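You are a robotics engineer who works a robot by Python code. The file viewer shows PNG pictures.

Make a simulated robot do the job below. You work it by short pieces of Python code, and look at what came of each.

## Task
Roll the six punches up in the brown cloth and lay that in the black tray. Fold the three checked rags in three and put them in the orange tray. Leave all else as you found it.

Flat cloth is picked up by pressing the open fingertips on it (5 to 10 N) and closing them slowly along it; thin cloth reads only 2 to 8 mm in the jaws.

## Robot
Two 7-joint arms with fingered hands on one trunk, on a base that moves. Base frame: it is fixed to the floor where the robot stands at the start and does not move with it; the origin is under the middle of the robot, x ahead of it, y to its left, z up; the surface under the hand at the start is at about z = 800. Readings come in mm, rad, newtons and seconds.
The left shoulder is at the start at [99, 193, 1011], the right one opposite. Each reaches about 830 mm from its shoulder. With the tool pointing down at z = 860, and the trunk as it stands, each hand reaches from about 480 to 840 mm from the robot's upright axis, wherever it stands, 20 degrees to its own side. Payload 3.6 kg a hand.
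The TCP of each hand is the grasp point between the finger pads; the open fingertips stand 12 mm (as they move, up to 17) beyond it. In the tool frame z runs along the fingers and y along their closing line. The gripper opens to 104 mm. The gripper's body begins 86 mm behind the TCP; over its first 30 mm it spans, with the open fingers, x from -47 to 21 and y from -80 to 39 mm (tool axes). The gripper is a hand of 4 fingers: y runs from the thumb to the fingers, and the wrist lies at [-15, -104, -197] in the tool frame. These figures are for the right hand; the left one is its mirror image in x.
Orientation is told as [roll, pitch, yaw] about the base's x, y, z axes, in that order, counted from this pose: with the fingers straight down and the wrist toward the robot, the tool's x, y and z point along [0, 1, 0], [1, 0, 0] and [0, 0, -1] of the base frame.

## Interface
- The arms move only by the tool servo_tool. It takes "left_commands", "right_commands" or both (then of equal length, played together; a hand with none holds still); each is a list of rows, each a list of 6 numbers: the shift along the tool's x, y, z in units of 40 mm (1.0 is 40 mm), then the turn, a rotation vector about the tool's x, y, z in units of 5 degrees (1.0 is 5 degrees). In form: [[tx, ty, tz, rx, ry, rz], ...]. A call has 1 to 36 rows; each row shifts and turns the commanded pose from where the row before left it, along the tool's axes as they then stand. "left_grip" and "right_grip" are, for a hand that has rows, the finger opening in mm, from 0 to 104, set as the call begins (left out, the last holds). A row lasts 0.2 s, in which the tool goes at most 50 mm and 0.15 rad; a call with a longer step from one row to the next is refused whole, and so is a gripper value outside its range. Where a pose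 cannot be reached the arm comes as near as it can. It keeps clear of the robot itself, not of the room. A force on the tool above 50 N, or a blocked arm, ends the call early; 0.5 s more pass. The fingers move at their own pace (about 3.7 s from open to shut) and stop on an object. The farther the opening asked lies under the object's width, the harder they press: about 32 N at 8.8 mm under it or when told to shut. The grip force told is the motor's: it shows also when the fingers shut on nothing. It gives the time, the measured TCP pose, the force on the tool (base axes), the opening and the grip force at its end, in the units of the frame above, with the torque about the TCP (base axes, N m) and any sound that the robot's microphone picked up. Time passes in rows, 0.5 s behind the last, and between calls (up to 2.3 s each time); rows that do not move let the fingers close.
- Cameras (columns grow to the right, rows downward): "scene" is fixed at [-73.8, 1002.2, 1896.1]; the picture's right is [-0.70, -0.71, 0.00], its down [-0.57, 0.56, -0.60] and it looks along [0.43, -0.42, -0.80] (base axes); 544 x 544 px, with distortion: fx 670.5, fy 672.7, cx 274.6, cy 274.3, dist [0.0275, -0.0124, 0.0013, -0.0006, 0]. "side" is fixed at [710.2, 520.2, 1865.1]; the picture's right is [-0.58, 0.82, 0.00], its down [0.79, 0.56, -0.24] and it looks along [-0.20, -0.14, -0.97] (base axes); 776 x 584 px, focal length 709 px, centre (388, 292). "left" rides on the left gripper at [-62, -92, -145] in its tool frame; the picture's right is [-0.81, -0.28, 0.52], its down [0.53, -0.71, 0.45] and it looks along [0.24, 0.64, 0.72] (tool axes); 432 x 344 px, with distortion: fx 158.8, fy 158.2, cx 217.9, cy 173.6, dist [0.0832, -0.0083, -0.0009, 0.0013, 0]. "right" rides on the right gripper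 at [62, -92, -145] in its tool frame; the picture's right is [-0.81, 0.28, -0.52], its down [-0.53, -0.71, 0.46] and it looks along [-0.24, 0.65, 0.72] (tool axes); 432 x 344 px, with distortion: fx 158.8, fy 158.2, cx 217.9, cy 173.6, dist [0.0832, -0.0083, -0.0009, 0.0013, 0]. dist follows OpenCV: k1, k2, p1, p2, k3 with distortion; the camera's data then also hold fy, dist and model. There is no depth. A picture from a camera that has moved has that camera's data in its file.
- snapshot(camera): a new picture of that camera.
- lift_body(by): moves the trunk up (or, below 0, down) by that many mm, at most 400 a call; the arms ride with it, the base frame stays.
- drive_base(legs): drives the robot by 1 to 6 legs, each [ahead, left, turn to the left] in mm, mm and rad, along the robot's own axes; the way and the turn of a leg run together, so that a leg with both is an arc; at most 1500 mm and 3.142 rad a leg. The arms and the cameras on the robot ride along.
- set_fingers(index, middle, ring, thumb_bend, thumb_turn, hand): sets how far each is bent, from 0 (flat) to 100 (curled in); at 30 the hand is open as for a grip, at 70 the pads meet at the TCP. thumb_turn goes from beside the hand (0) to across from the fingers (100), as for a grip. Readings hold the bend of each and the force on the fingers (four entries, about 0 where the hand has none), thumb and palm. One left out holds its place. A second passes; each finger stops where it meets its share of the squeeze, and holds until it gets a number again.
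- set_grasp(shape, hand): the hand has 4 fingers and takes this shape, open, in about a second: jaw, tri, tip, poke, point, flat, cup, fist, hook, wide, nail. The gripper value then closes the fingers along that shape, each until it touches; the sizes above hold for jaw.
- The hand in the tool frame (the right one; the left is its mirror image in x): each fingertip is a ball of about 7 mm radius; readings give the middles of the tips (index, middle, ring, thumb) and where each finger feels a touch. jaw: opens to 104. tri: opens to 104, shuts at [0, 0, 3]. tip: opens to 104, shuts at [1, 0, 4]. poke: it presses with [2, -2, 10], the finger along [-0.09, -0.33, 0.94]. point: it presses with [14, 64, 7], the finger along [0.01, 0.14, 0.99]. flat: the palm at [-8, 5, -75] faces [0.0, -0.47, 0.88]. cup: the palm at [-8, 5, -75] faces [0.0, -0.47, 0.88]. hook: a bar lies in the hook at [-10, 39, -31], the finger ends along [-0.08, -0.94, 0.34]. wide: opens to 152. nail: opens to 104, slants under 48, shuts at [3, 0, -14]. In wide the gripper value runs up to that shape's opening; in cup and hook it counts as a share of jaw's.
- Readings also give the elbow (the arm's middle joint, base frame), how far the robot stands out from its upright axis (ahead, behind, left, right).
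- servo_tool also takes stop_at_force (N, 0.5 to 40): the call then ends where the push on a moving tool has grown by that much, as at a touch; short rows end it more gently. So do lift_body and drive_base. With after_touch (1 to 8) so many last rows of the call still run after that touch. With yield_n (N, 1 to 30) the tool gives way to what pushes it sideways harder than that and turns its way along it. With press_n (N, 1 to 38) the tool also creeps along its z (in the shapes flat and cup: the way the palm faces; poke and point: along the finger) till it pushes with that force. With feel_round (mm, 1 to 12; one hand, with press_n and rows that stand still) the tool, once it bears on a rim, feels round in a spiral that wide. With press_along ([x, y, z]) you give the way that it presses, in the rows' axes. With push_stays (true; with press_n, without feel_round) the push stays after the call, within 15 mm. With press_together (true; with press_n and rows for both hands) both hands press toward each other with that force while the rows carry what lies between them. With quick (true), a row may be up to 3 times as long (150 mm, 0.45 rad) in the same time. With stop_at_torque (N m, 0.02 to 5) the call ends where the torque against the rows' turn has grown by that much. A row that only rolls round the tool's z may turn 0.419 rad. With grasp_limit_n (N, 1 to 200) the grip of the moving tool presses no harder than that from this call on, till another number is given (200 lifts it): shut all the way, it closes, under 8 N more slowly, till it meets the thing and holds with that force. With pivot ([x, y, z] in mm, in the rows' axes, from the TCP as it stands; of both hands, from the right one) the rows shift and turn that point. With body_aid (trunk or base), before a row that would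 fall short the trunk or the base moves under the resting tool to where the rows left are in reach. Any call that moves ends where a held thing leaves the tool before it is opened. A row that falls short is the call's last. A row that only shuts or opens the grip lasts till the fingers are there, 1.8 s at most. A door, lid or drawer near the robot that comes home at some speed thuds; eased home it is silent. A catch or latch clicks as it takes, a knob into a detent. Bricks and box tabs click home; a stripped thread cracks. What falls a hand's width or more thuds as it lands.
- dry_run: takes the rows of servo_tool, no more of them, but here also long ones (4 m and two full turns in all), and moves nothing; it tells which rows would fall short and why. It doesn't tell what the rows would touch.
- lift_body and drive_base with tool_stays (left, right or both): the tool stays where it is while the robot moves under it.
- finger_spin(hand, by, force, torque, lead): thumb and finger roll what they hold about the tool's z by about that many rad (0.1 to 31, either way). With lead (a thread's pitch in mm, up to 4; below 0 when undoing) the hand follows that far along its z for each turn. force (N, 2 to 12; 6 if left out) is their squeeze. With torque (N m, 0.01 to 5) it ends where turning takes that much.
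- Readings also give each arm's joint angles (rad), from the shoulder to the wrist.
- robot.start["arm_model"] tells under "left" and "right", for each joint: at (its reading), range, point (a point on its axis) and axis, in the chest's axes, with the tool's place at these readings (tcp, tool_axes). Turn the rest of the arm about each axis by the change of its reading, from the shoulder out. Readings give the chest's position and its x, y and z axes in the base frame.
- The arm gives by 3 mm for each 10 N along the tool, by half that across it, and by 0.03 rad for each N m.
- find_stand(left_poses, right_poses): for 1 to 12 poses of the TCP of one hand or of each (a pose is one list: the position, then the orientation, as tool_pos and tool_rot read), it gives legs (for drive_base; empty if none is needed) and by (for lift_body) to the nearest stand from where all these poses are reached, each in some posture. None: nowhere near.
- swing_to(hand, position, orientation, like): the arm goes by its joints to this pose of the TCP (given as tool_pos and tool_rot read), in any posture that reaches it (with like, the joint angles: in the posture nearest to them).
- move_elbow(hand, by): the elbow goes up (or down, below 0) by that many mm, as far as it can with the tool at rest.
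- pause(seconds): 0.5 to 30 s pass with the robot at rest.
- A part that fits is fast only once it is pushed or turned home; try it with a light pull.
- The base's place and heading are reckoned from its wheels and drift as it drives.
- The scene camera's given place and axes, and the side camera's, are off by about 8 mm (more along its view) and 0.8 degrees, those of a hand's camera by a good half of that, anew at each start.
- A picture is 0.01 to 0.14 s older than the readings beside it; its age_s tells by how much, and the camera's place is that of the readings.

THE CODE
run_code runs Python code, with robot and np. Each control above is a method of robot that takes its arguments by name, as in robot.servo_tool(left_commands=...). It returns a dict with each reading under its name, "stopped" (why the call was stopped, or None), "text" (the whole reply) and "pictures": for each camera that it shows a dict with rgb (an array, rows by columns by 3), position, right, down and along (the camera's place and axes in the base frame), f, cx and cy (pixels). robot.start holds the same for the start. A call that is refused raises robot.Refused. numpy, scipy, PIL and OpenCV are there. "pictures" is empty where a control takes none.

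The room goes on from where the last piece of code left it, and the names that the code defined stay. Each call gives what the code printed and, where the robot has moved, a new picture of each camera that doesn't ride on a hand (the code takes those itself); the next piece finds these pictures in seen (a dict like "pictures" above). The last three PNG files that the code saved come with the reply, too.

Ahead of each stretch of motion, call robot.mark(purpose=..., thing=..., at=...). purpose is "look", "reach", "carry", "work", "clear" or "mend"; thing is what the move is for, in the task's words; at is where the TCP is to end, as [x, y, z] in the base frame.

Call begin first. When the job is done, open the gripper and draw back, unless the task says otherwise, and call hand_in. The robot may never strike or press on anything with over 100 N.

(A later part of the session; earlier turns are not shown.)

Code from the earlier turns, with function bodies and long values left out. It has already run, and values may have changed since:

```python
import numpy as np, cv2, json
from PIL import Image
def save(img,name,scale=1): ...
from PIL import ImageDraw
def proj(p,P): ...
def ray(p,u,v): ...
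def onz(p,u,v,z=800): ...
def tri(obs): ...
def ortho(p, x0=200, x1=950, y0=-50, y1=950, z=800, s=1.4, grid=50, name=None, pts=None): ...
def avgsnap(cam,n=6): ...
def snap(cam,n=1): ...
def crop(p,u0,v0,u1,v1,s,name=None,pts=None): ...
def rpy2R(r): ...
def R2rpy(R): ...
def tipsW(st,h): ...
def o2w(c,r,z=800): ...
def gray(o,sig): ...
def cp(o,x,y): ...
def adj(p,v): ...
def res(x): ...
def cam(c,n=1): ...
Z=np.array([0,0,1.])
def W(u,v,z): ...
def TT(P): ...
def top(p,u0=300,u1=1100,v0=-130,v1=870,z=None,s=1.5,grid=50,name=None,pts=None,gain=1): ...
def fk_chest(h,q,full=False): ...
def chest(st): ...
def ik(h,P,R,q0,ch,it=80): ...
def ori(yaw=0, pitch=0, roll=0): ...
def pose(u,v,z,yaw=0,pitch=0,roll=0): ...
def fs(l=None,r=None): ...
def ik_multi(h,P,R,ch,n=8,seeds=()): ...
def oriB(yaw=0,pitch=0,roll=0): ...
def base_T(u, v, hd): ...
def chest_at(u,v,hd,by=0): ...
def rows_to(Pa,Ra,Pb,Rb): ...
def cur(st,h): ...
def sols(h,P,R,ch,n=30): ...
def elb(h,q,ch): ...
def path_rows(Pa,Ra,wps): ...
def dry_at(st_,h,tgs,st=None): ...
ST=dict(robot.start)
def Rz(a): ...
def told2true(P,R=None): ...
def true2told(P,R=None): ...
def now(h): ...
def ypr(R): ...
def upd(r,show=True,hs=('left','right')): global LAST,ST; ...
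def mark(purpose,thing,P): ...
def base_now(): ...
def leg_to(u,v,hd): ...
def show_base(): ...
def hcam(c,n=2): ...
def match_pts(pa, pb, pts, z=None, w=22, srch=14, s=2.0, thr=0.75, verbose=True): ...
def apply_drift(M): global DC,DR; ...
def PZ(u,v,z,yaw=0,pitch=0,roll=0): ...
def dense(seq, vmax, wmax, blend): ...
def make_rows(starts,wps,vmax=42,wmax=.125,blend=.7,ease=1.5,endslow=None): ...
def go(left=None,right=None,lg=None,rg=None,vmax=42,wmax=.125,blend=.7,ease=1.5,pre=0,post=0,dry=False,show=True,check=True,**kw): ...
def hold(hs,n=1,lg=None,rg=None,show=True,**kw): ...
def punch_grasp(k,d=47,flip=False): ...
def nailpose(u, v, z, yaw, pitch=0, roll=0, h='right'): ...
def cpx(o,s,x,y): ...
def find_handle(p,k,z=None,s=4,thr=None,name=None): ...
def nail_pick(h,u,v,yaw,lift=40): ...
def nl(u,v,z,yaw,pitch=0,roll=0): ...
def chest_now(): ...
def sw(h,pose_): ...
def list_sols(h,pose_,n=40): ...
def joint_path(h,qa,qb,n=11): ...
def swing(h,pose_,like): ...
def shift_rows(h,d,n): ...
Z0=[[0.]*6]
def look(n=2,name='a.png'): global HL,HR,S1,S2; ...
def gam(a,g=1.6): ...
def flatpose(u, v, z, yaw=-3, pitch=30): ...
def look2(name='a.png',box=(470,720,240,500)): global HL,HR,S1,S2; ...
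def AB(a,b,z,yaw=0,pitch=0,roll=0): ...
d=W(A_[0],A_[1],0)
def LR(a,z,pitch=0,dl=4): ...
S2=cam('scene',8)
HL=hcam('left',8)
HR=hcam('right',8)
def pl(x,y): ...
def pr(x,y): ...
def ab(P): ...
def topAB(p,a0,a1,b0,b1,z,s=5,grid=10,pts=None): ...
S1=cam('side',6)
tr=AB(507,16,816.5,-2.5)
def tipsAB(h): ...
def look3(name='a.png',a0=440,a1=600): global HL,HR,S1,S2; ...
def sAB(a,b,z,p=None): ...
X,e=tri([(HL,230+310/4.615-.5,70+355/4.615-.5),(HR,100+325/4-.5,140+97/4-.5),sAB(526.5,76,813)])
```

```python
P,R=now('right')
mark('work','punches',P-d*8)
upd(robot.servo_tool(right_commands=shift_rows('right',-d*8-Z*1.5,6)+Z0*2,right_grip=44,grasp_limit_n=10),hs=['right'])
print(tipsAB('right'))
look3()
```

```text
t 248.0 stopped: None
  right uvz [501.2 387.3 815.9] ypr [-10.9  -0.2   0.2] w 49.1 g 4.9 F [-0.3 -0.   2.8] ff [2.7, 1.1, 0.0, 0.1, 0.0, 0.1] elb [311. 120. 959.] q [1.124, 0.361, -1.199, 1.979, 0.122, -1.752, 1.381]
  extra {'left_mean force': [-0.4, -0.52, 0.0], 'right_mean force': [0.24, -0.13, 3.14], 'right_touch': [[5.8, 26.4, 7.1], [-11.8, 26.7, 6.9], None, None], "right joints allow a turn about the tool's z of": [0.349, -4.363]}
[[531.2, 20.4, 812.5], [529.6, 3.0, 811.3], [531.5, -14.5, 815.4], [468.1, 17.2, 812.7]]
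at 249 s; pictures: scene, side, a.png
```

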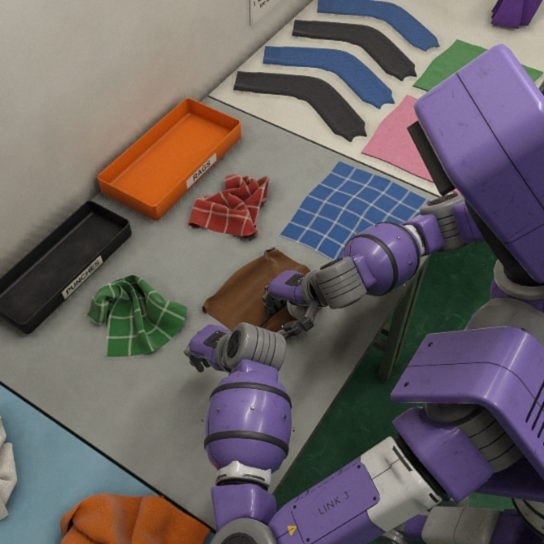

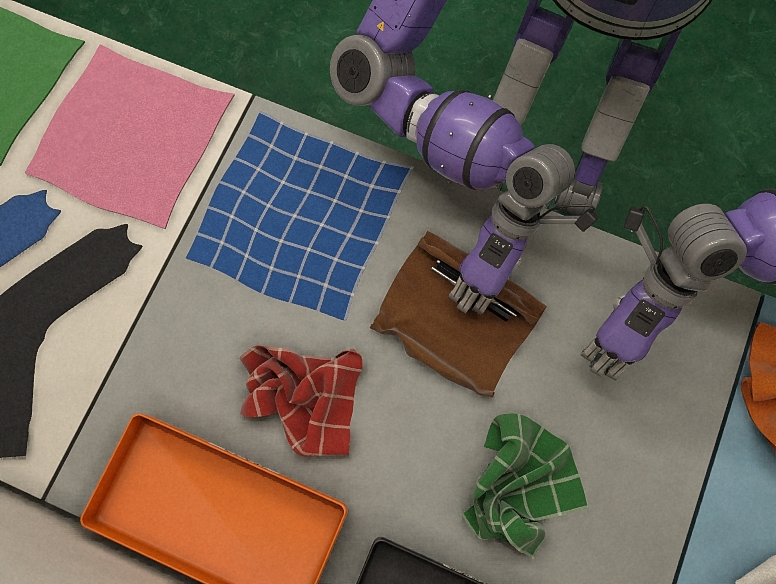

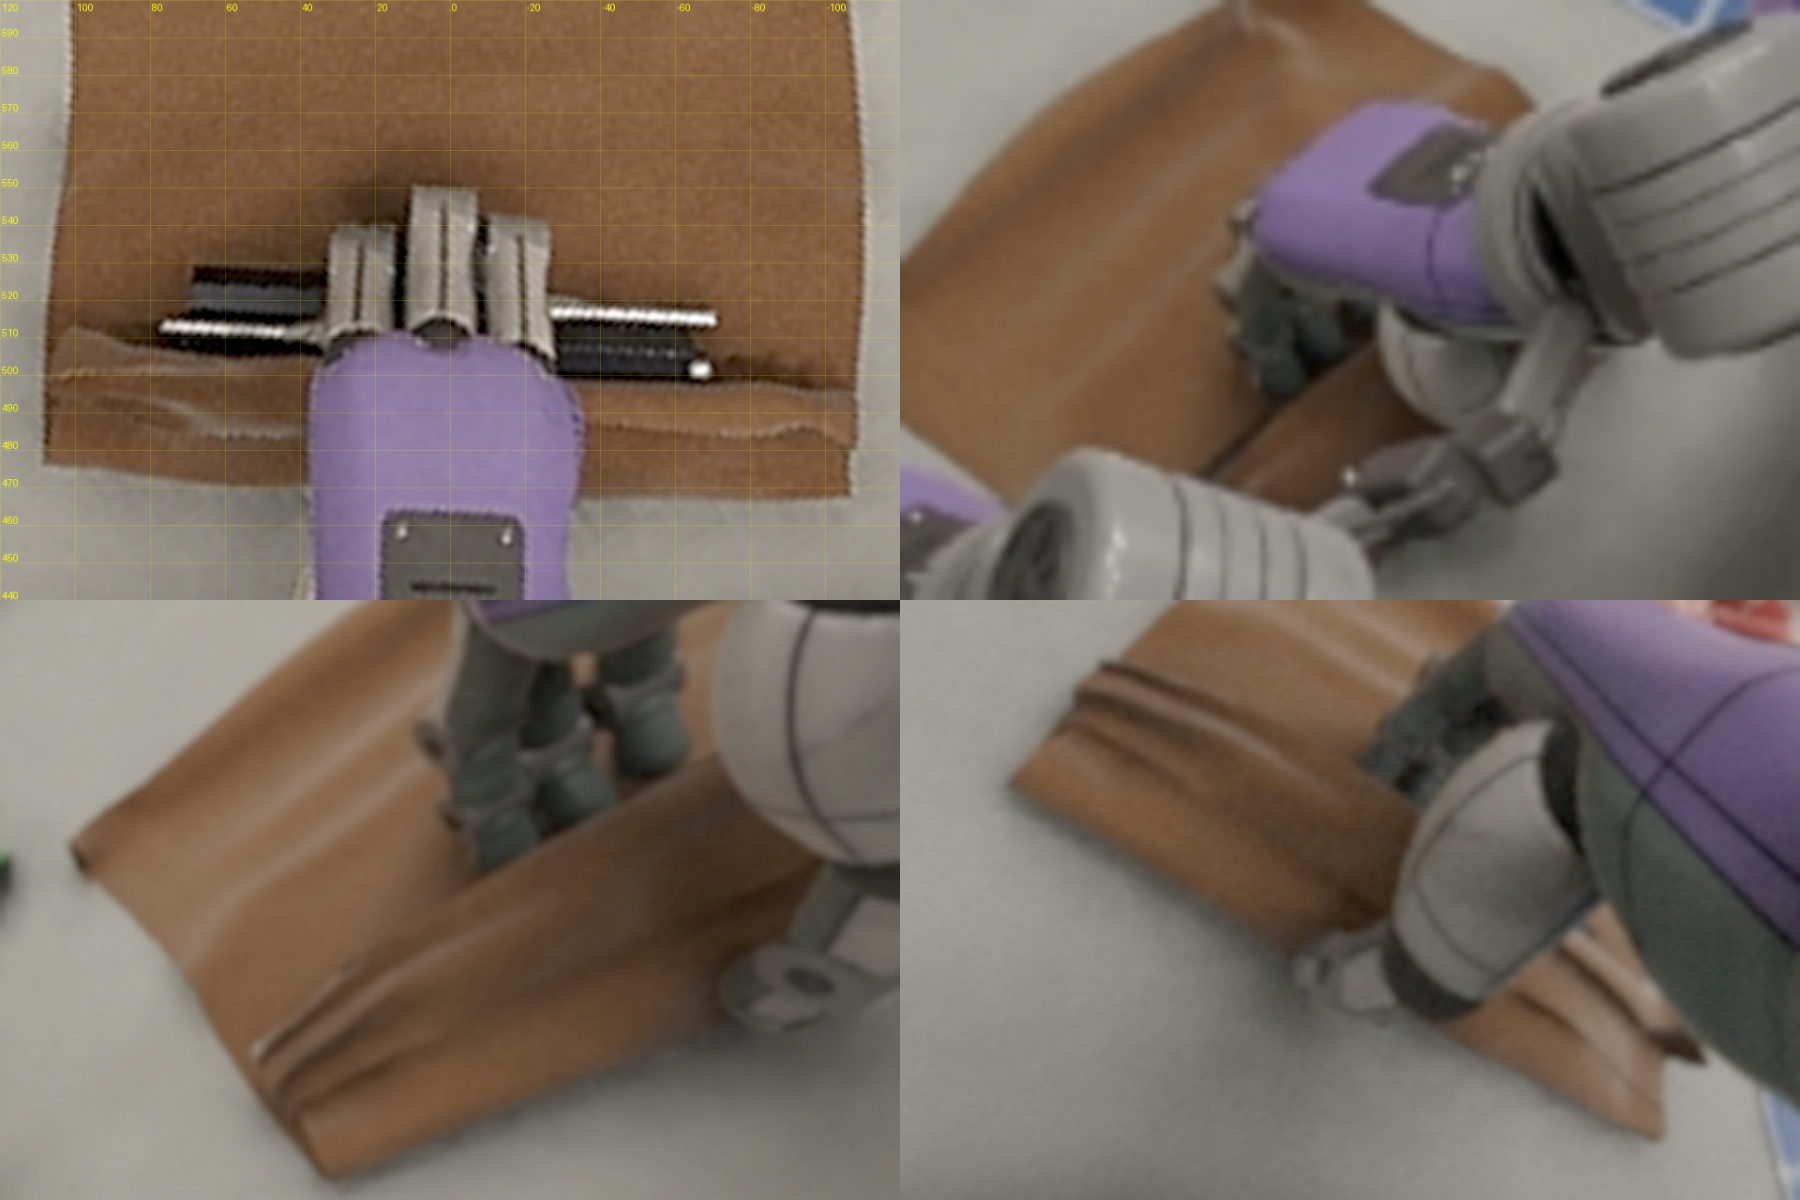

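```python
P,R=now('right')
mark('clear','punches',P+Z*45)
hold(['right'],2,rg=60,show=False)
go(right=[(P+Z*46,R)],vmax=12,show=False)
tl,tr=AB(499,91,852,-2,0),AB(490,-88,852,-2,0)
mark('reach','near flap of the brown cloth',tr[0])
go(left=[AB(497,150,864,-2),AB(499,100,860,-2),tl],right=[AB(497,-35,866,-2),AB(491,-80,860,-2),tr],lg=28,rg=28,vmax=20,grasp_limit_n=15)
HL=hcam('left',6);HR=hcam('right',6);S1=cam('side',4)
save(gam(crop(HL,200,65,420,235,7),1.6),'a.png')
save(gam(crop(HR,20,65,240,235,7),1.6),'b.png')
save(topAB(S1,450,570,-120,120,815,6),'c.png')
```

```text
t 253.9 stopped: None
  left uvz [512.8 462.2 851.7] ypr [-10.4  -0.    0. ] w 27.5 g 0.0 F [-0.6 -0.2  0.2] ff [0.0, 0.1, 0.0, 0.1, 0.0, 0.1] elb [ 308.  763. 1009.] q [1.227, 0.668, -1.159, 2.14, 0.41, -1.459, 1.077]
  right uvz [476.8 286.5 852.1] ypr [-10.8   0.2   0. ] w 26.2 g 0.1 F [-0.3 -0.3  0. ] ff [0.0, 0.0, 0.1, 0.0, 0.0, 0.1] elb [275.  25. 987.] q [1.068, 0.695, -1.068, 2.29, 0.243, -1.749, 1.34]
  extra {"left joints allow a turn about the tool's z of": [4.014, -0.698], "right joints allow a turn about the tool's z of": [0.349, -4.538]}
at 254 s; pictures: scene, side, a.png, b.png, c.png
```

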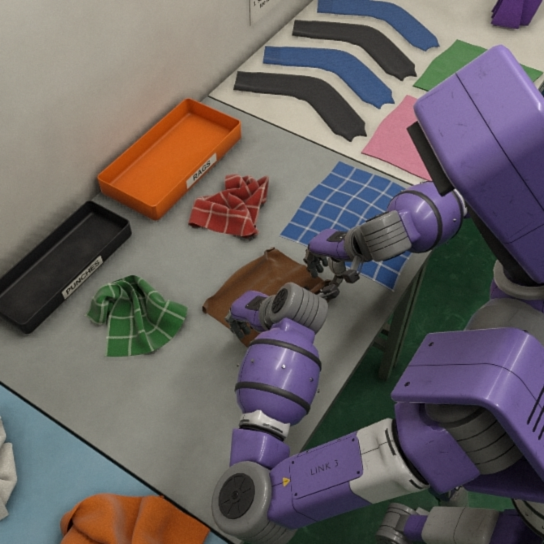

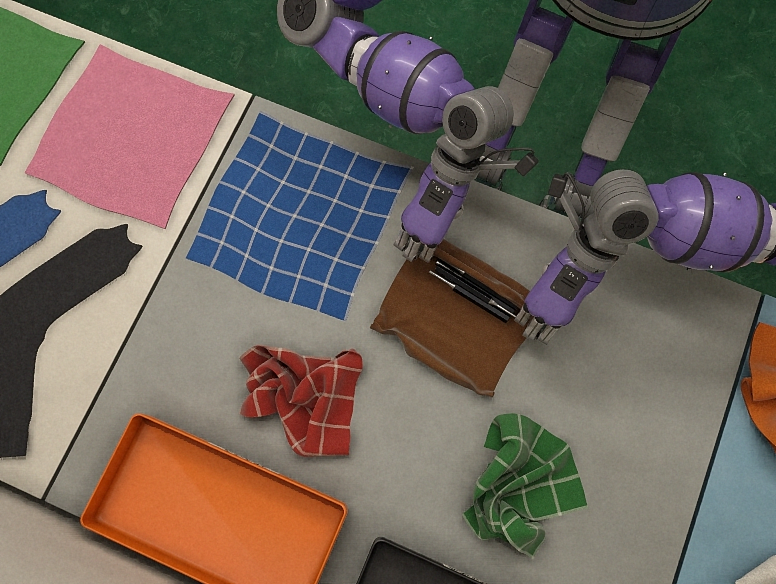

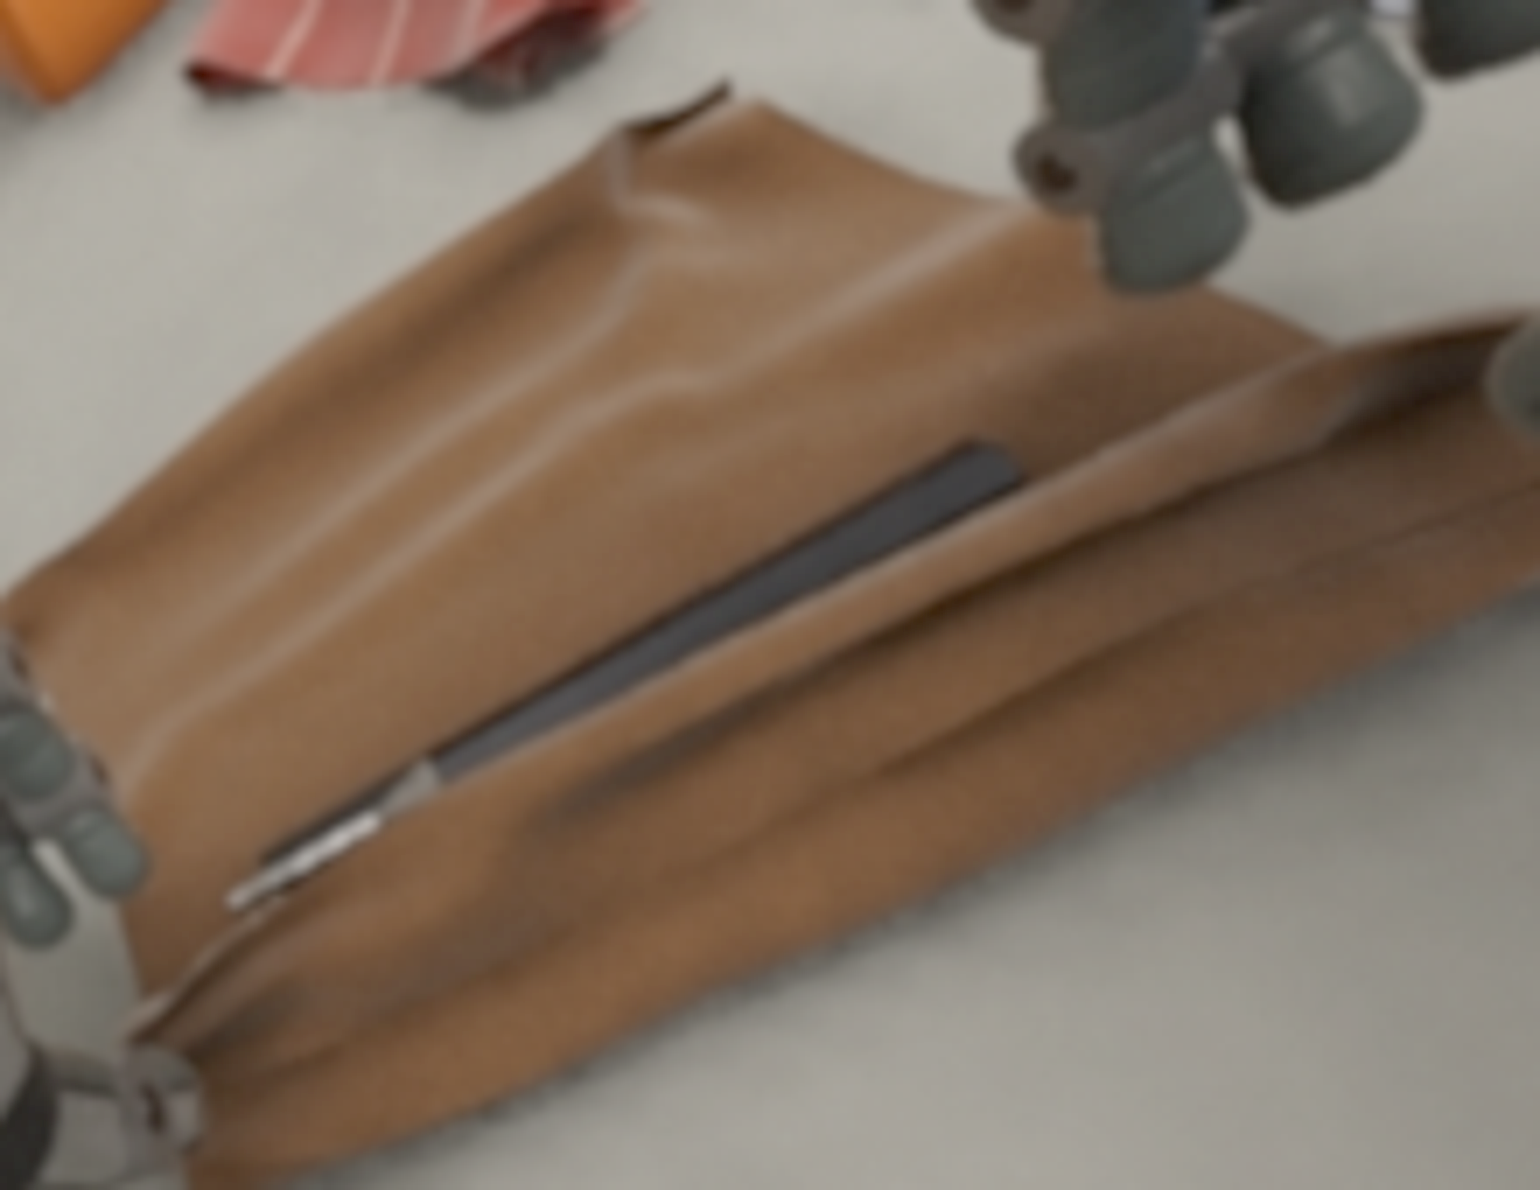

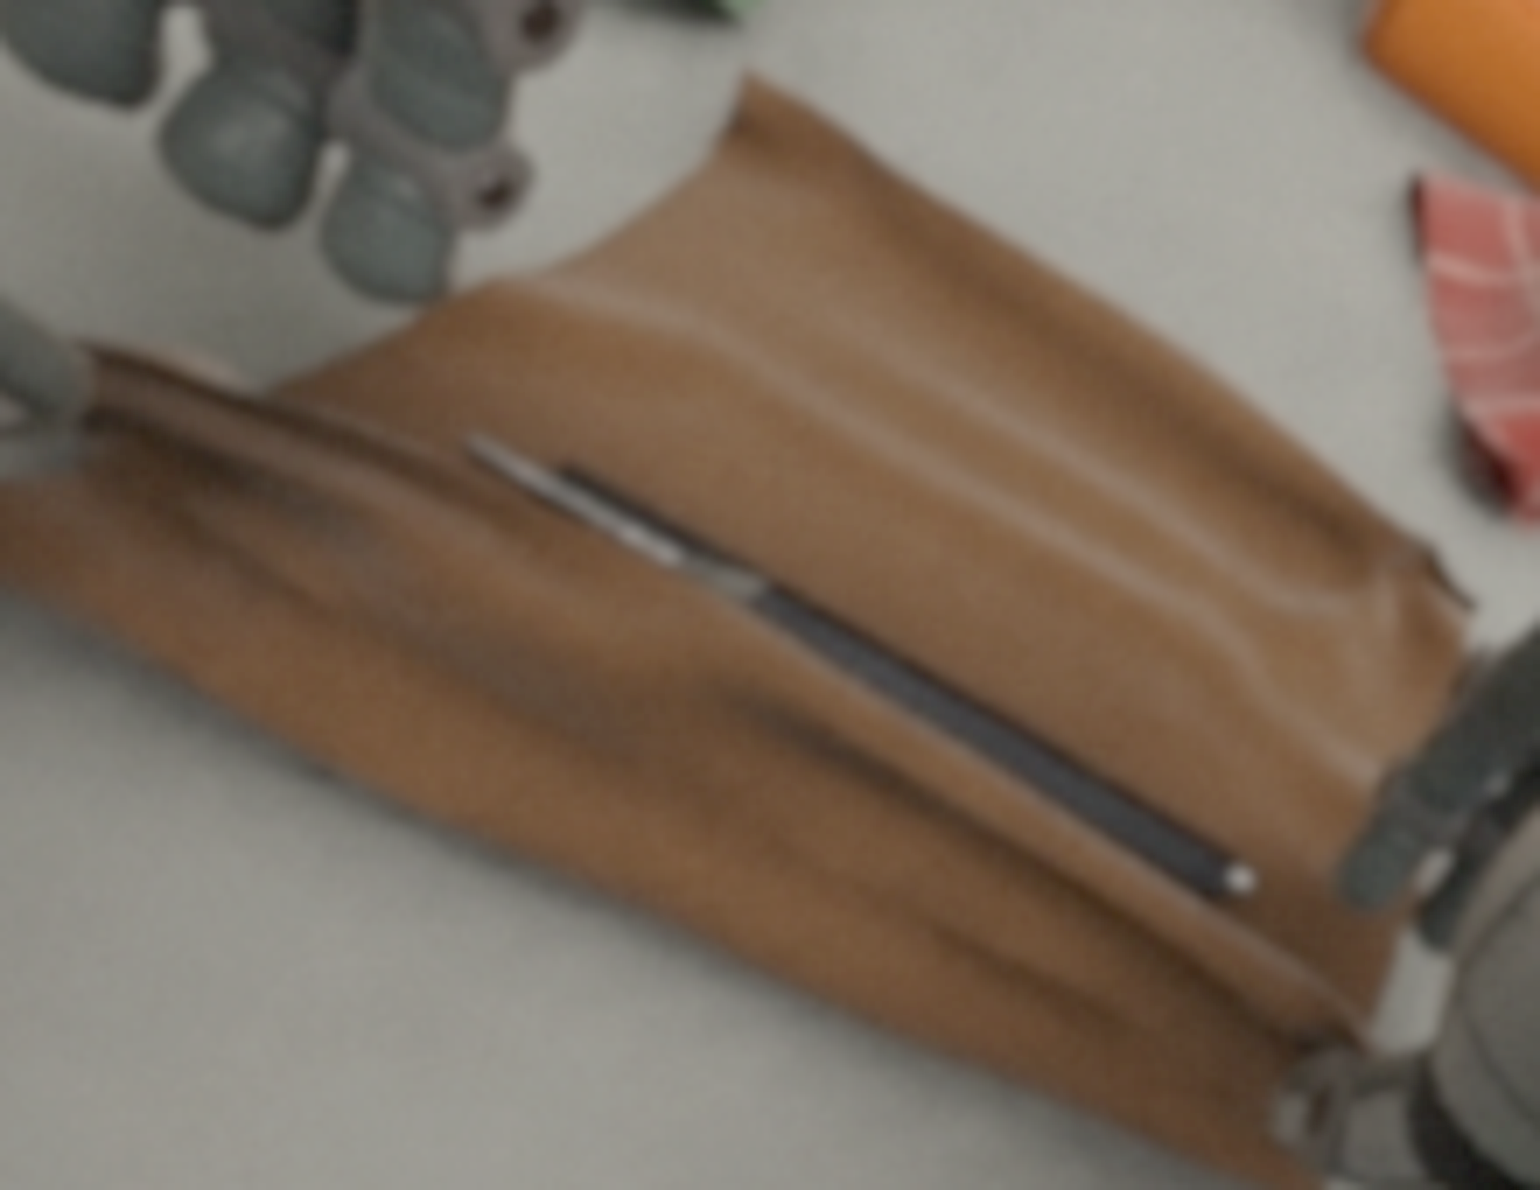

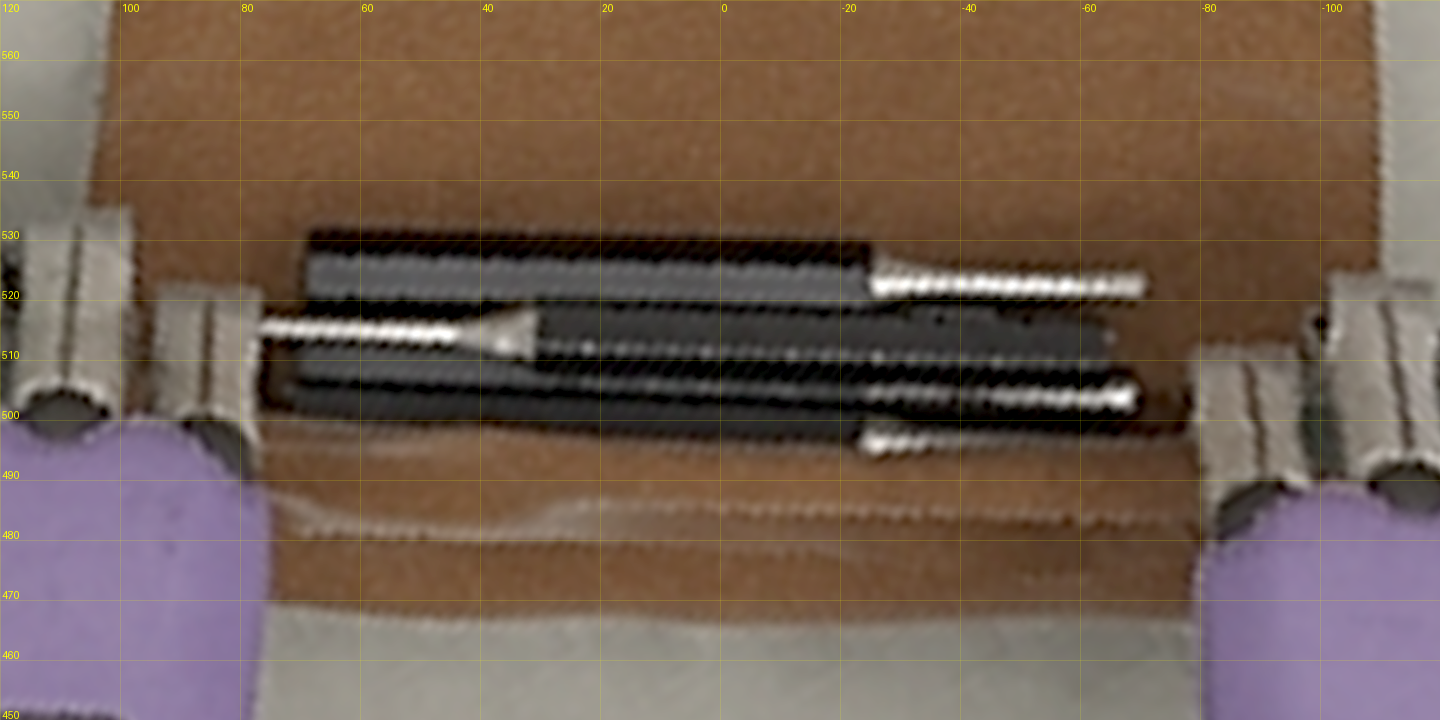

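```python
X,e=tri([pl(130,1030),pr(85,345)]);print('L end',ab(X),e)
# candidates along the side camera's ray for ridge line points
im=Image.fromarray(gam(crop(HL,200,65,420,235,7),1.6));im2=Image.fromarray(gam(crop(HR,20,65,240,235,7),1.6))
d1=ImageDraw.Draw(im);d2=ImageDraw.Draw(im2)
for (a,b) in [(484,-70),(484.5,-40),(486,0),(488,76),(497,70)]:
    _,x,y=sAB(a,b,815)
    for z in [815,820,825,830,835,840]:
        X=onz(S1,x,y,z)
        for dd,p,o in((d1,HL,(200,65)),(d2,HR,(20,65))):
            uv=proj(p,X);px=(uv[0]+.5-o[0])*7;py=(uv[1]+.5-o[1])*7
            dd.ellipse([px-3,py-3,px+3,py+3],fill=(0,255,255));dd.text((px+5,py-5),str(z),fill=(255,255,0))
    print((a,b),ab(onz(S1,x,y,830)))
im.save('a.png');im2.save('b.png')
```

```text
L end [487.7  93.6 846.5] [np.float64(1.771260589688114), np.float64(1.7712605896881393)]
(484, -70) [488.5 -68.5 830. ]
(484.5, -40) [489. -39. 830.]
(486, 0) [4.905e+02 5.000e-01 8.300e+02]
(488, 76) [492.5  75.4 830. ]
(497, 70) [501.4  69.5 830. ]
at 254 s; pictures: a.png, b.png
```

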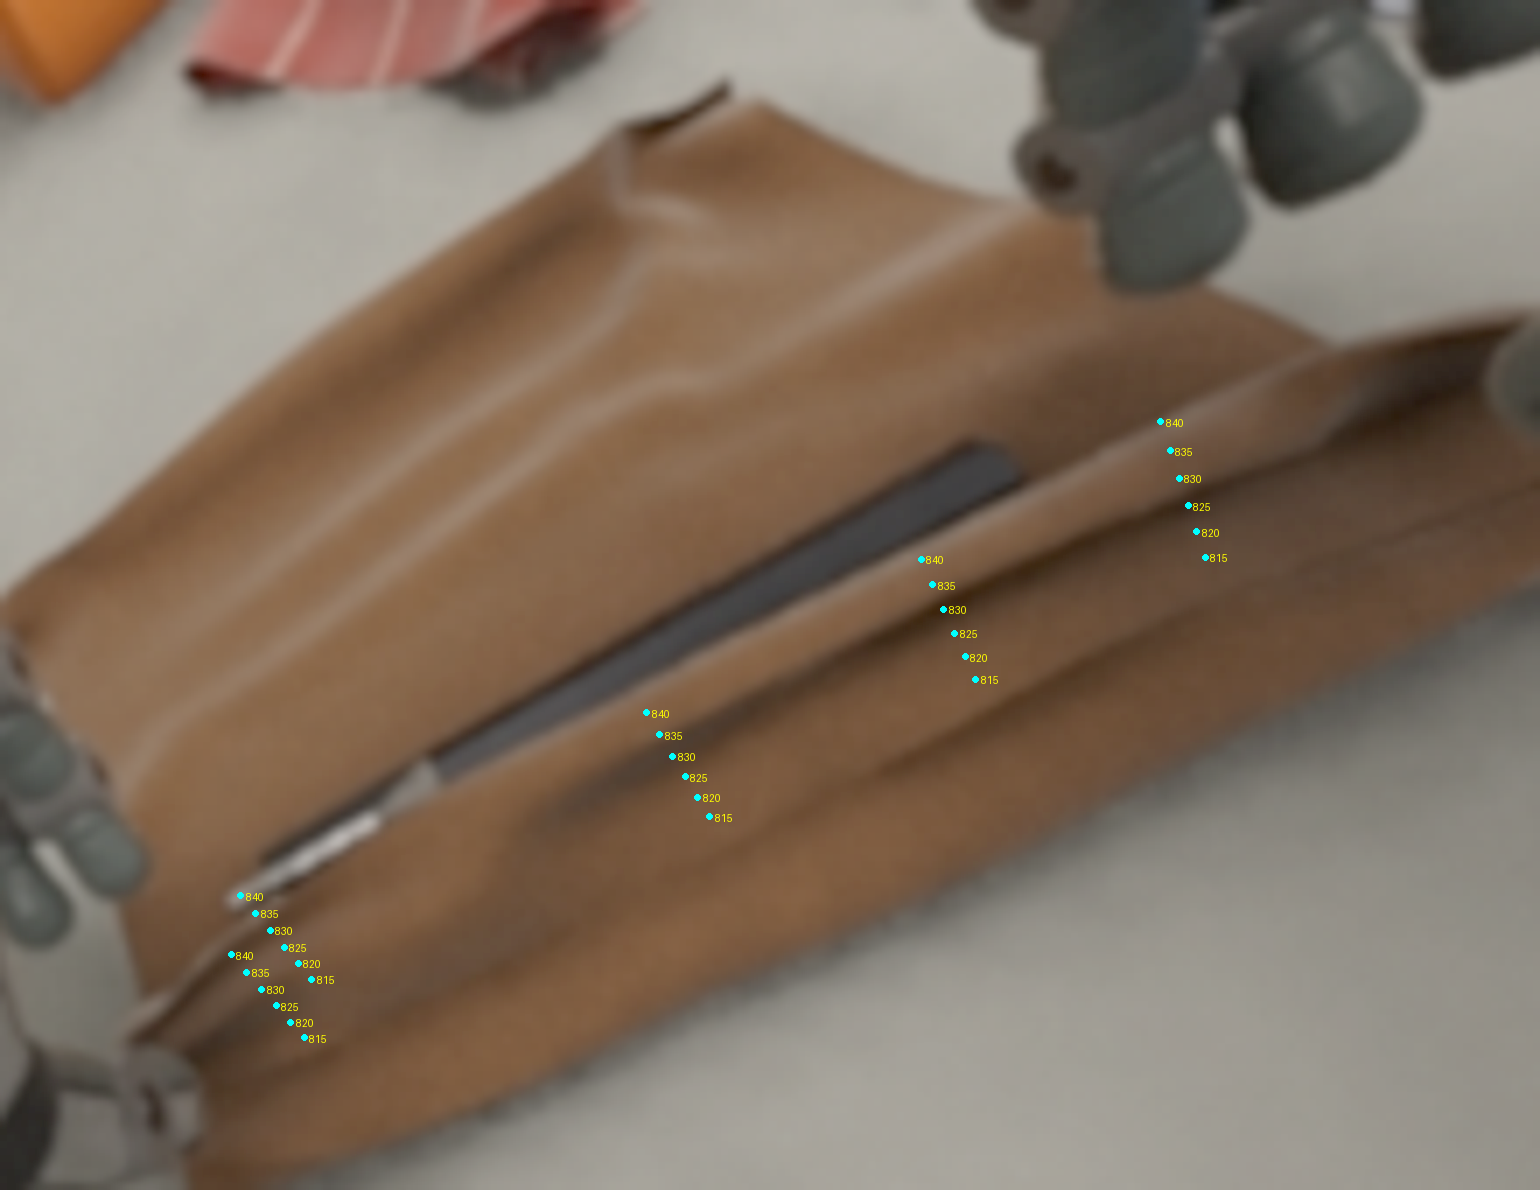

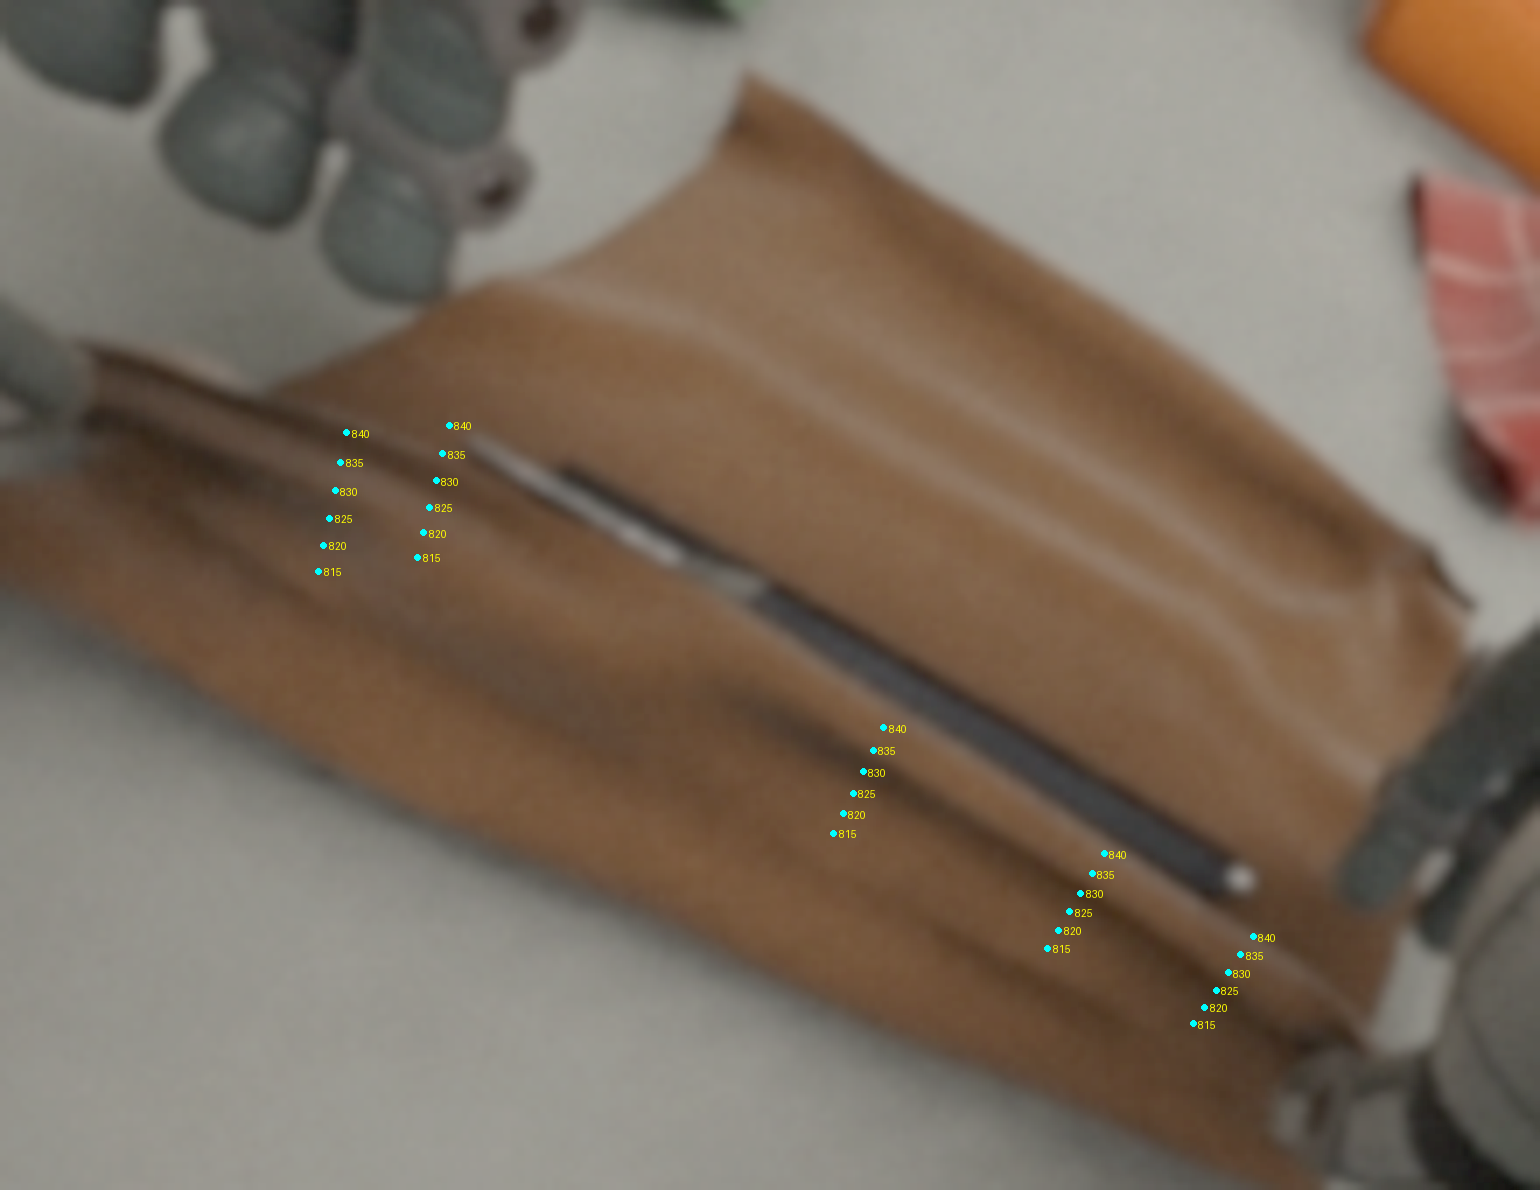

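```python
tl,tr=AB(495,93.5,831,-2,0),AB(492,-88,831,-2,0)
mark('reach','near flap of the brown cloth',tr[0])
go(left=[AB(495,93.5,845,-2),tl],right=[AB(492,-88,845,-2),tr],vmax=9,ease=1,show=False)
hold(['left','right'],1,lg=0,rg=0,grasp_limit_n=15)
print(tipsAB('left'),tipsAB('right'))
tl,tr=AB(503,93.5,848,-2,-10),AB(500,-88,848,-2,-10)
mark('work','near flap of the brown cloth',tr[0])
go(left=[tl],right=[tr],vmax=6,ease=0)
def look4(a0=450,a1=580):
    global HL,HR,S1,S2
    HL=hcam('left',4);HR=hcam('right',4);S1=cam('side',3);S2=cam('scene',3)
    save(np.hstack([gam(crop(HL,200,65,420,255,4.3),1.6),gam(crop(HR,20,65,240,255,4.3),1.6)]),'a.png')
    save(topAB(S1,a0,a1,-120,120,818,5),'b.png')
look4()
```

```text
t 257.7 stopped: None
  left uvz [508.8 464.7 831. ] ypr [-10.5  -0.    0. ] w 0.0 g 15.0 F [-0.7 -0.4  0.4] ff [0.1, 0.0, 0.0, 0.0, 0.0, 0.0] elb [ 300.  765. 1002.] q [1.183, 0.677, -1.176, 2.121, 0.363, -1.41, 1.08]
  right uvz [479.3 286.4 831.1] ypr [-10.4   0.1  -0.1] w 0.0 g 15.1 F [-0.4 -0.1  0.1] ff [0.0, 0.0, 0.0, 0.0, 0.0, 0.0] elb [271.  24. 985.] q [1.054, 0.702, -1.107, 2.241, 0.211, -1.679, 1.351]
  extra {'left_mean force': [-0.49, -0.36, 0.28], 'right_mean force': [-0.38, -0.34, 0.11], "left joints allow a turn about the tool's z of": [4.014, -1.745], "right joints allow a turn about the tool's z of": [0.349, -4.538]}
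[[498.6, 89.4, 826.3], [495.6, 103.7, 827.5], [496.0, 121.2, 830.1], [491.9, 95.4, 827.8]] [[491.4, -79.7, 827.7], [492.3, -99.5, 827.1], [491.4, -115.4, 831.6], [492.3, -89.3, 829.0]]
t 259.4 stopped: None
  left uvz [516.9 463.  847.8] ypr [-10.5 -10.2  -0.1] w 0.0 g 3.4 F [-0.2 -0.2  0.3] ff [0.1, 0.0, 0.0, 0.0, 0.0, 0.0] elb [ 328.  747. 1015.] q [1.288, 0.607, -1.121, 2.007, 0.623, -1.527, 0.986]
  right uvz [487.6 284.2 848.1] ypr [-10.4 -10.2  -0.1] w 0.0 g 3.3 F [0.  0.  0.3] ff [0.0, 0.0, 0.0, 0.0, 0.0, 0.0] elb [291.  30. 996.] q [1.131, 0.672, -0.993, 2.157, 0.496, -1.737, 1.262]
  extra {"left joints allow a turn about the tool's z of": [3.665, -2.094], "right joints allow a turn about the tool's z of": [1.571, -4.189]}
at 264 s; pictures: scene, side, a.png, b.png
```

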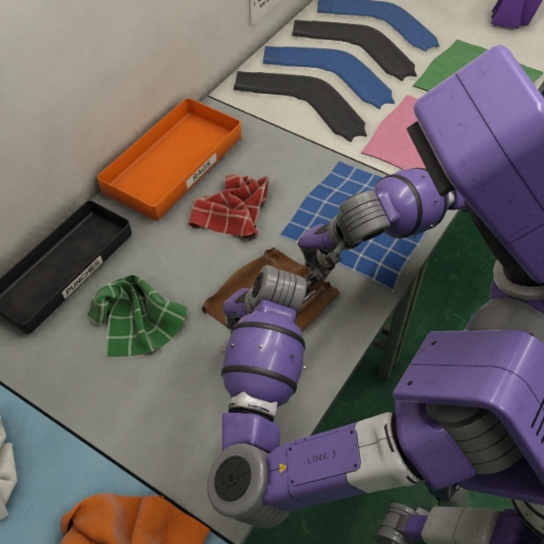

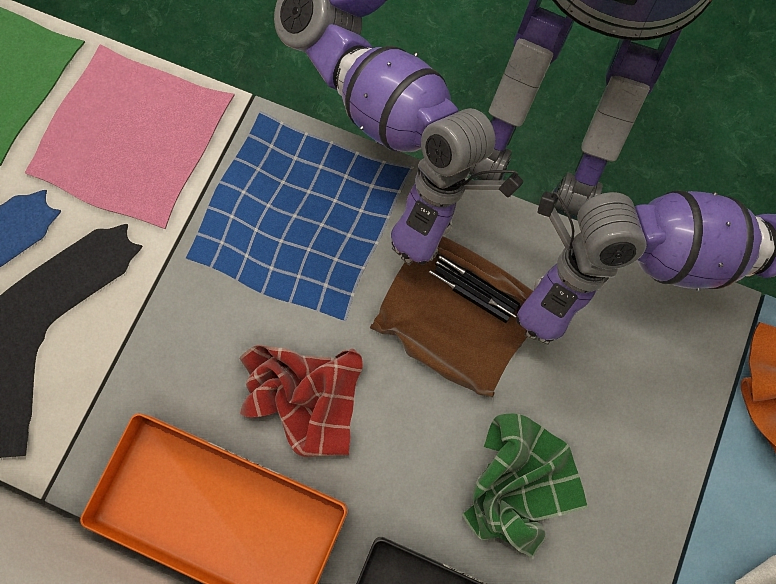

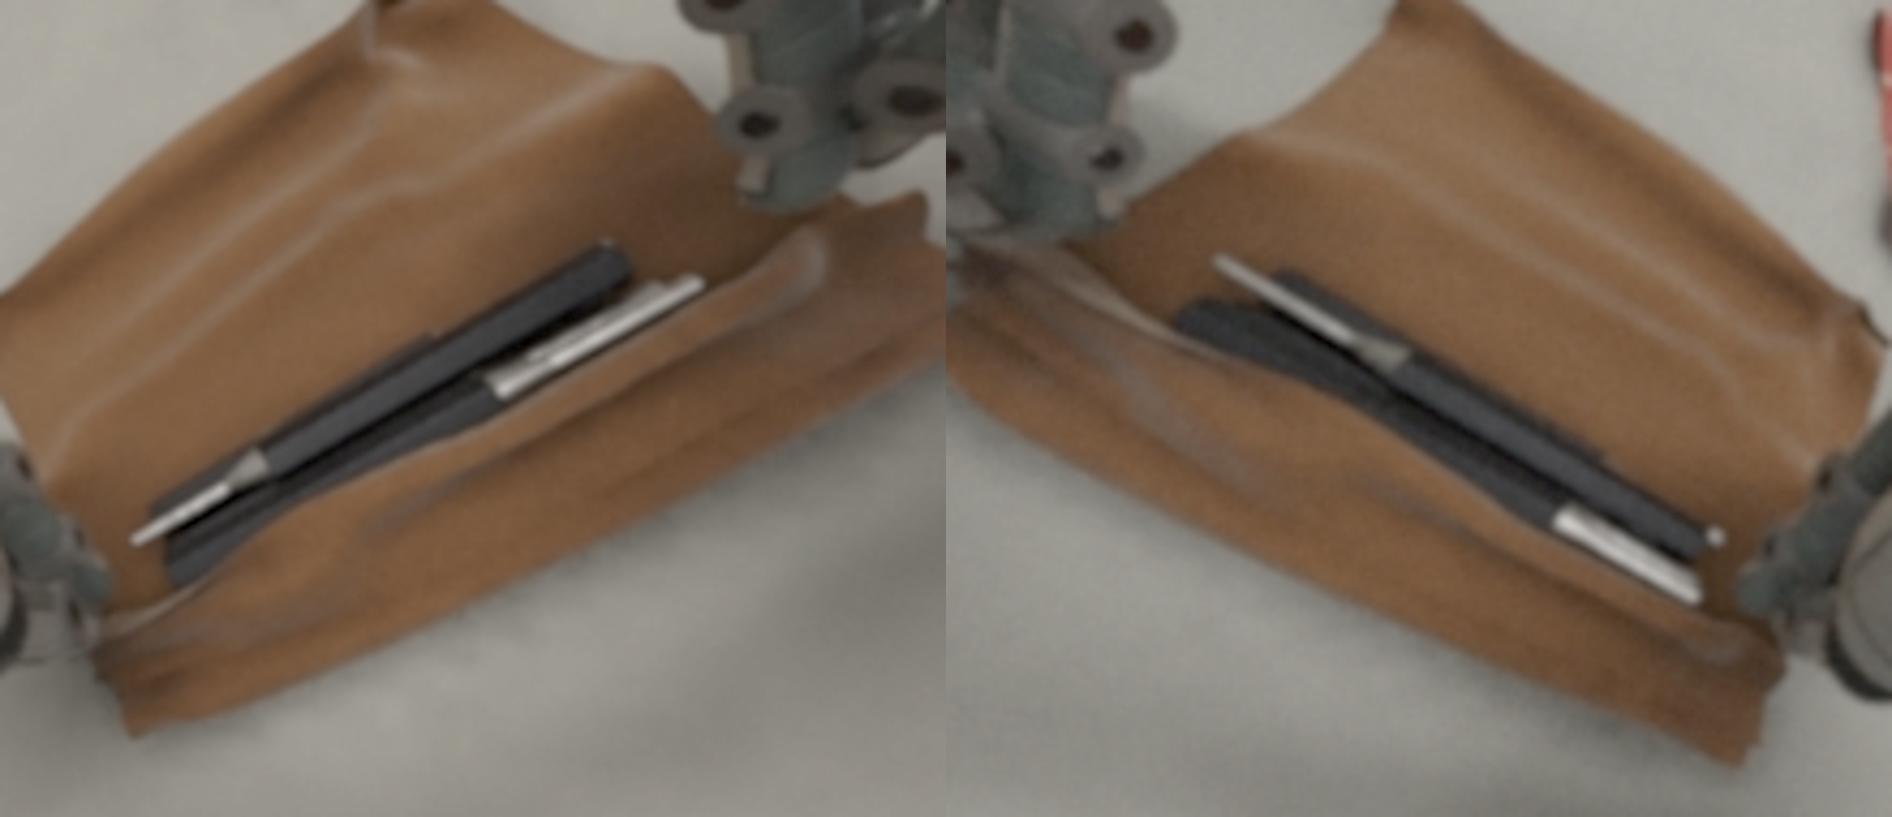

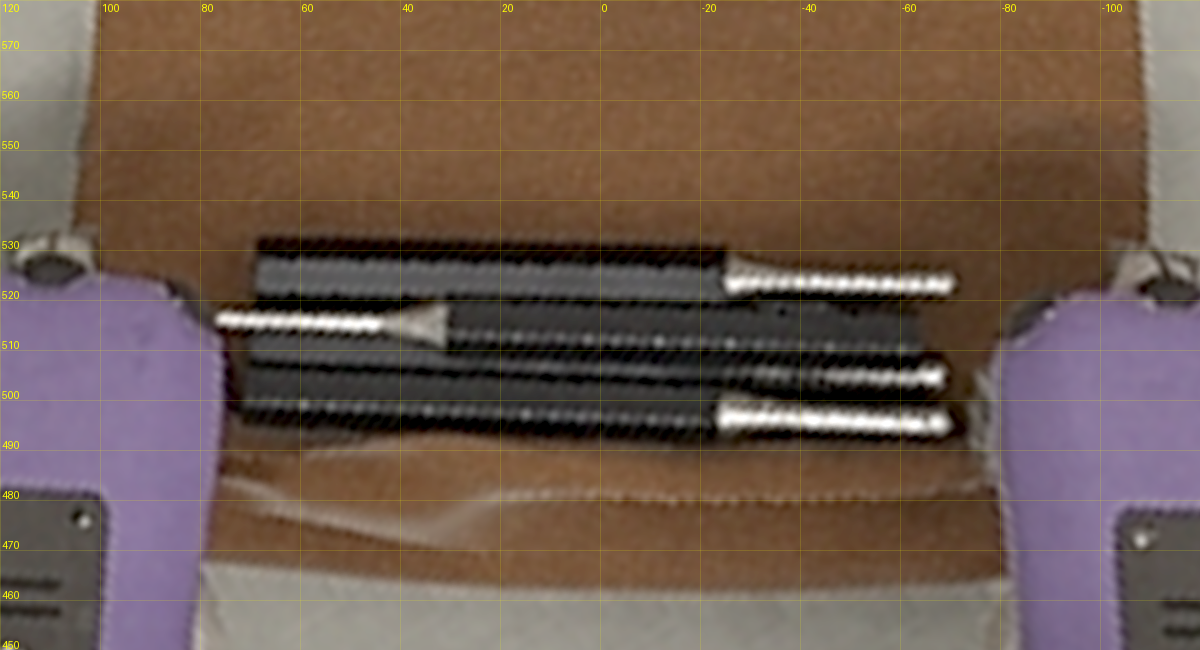

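```python
print(ST['left_fingertips'],ST['right_fingertips'],ST['left_bend'],ST['right_bend'])
HL=hcam('left',6);HR=hcam('right',6);S2=cam('scene',6)
save(gam(crop(HL,300,60,432,190,10),1.8),'a.png')
save(gam(crop(HR,0,60,132,190,10),1.8),'b.png')
save(gam(crop(S2,270,245,350,335,12),1.6),'c.png')
```

```text
[[-7.3, 4.6, 4.9], [11.0, 2.7, 3.6], [28.4, 4.5, 0.9], [0.5, -4.0, 3.3]] [[7.1, -0.5, 3.1], [-11.8, 4.1, 3.7], [-27.8, 3.6, -0.5], [-1.8, -0.1, 0.4]] [70.0, 71.0, 71.0, 70.0, 100.0] [71.0, 71.0, 71.0, 71.0, 100.0]
at 271 s; pictures: a.png, b.png, c.png
```

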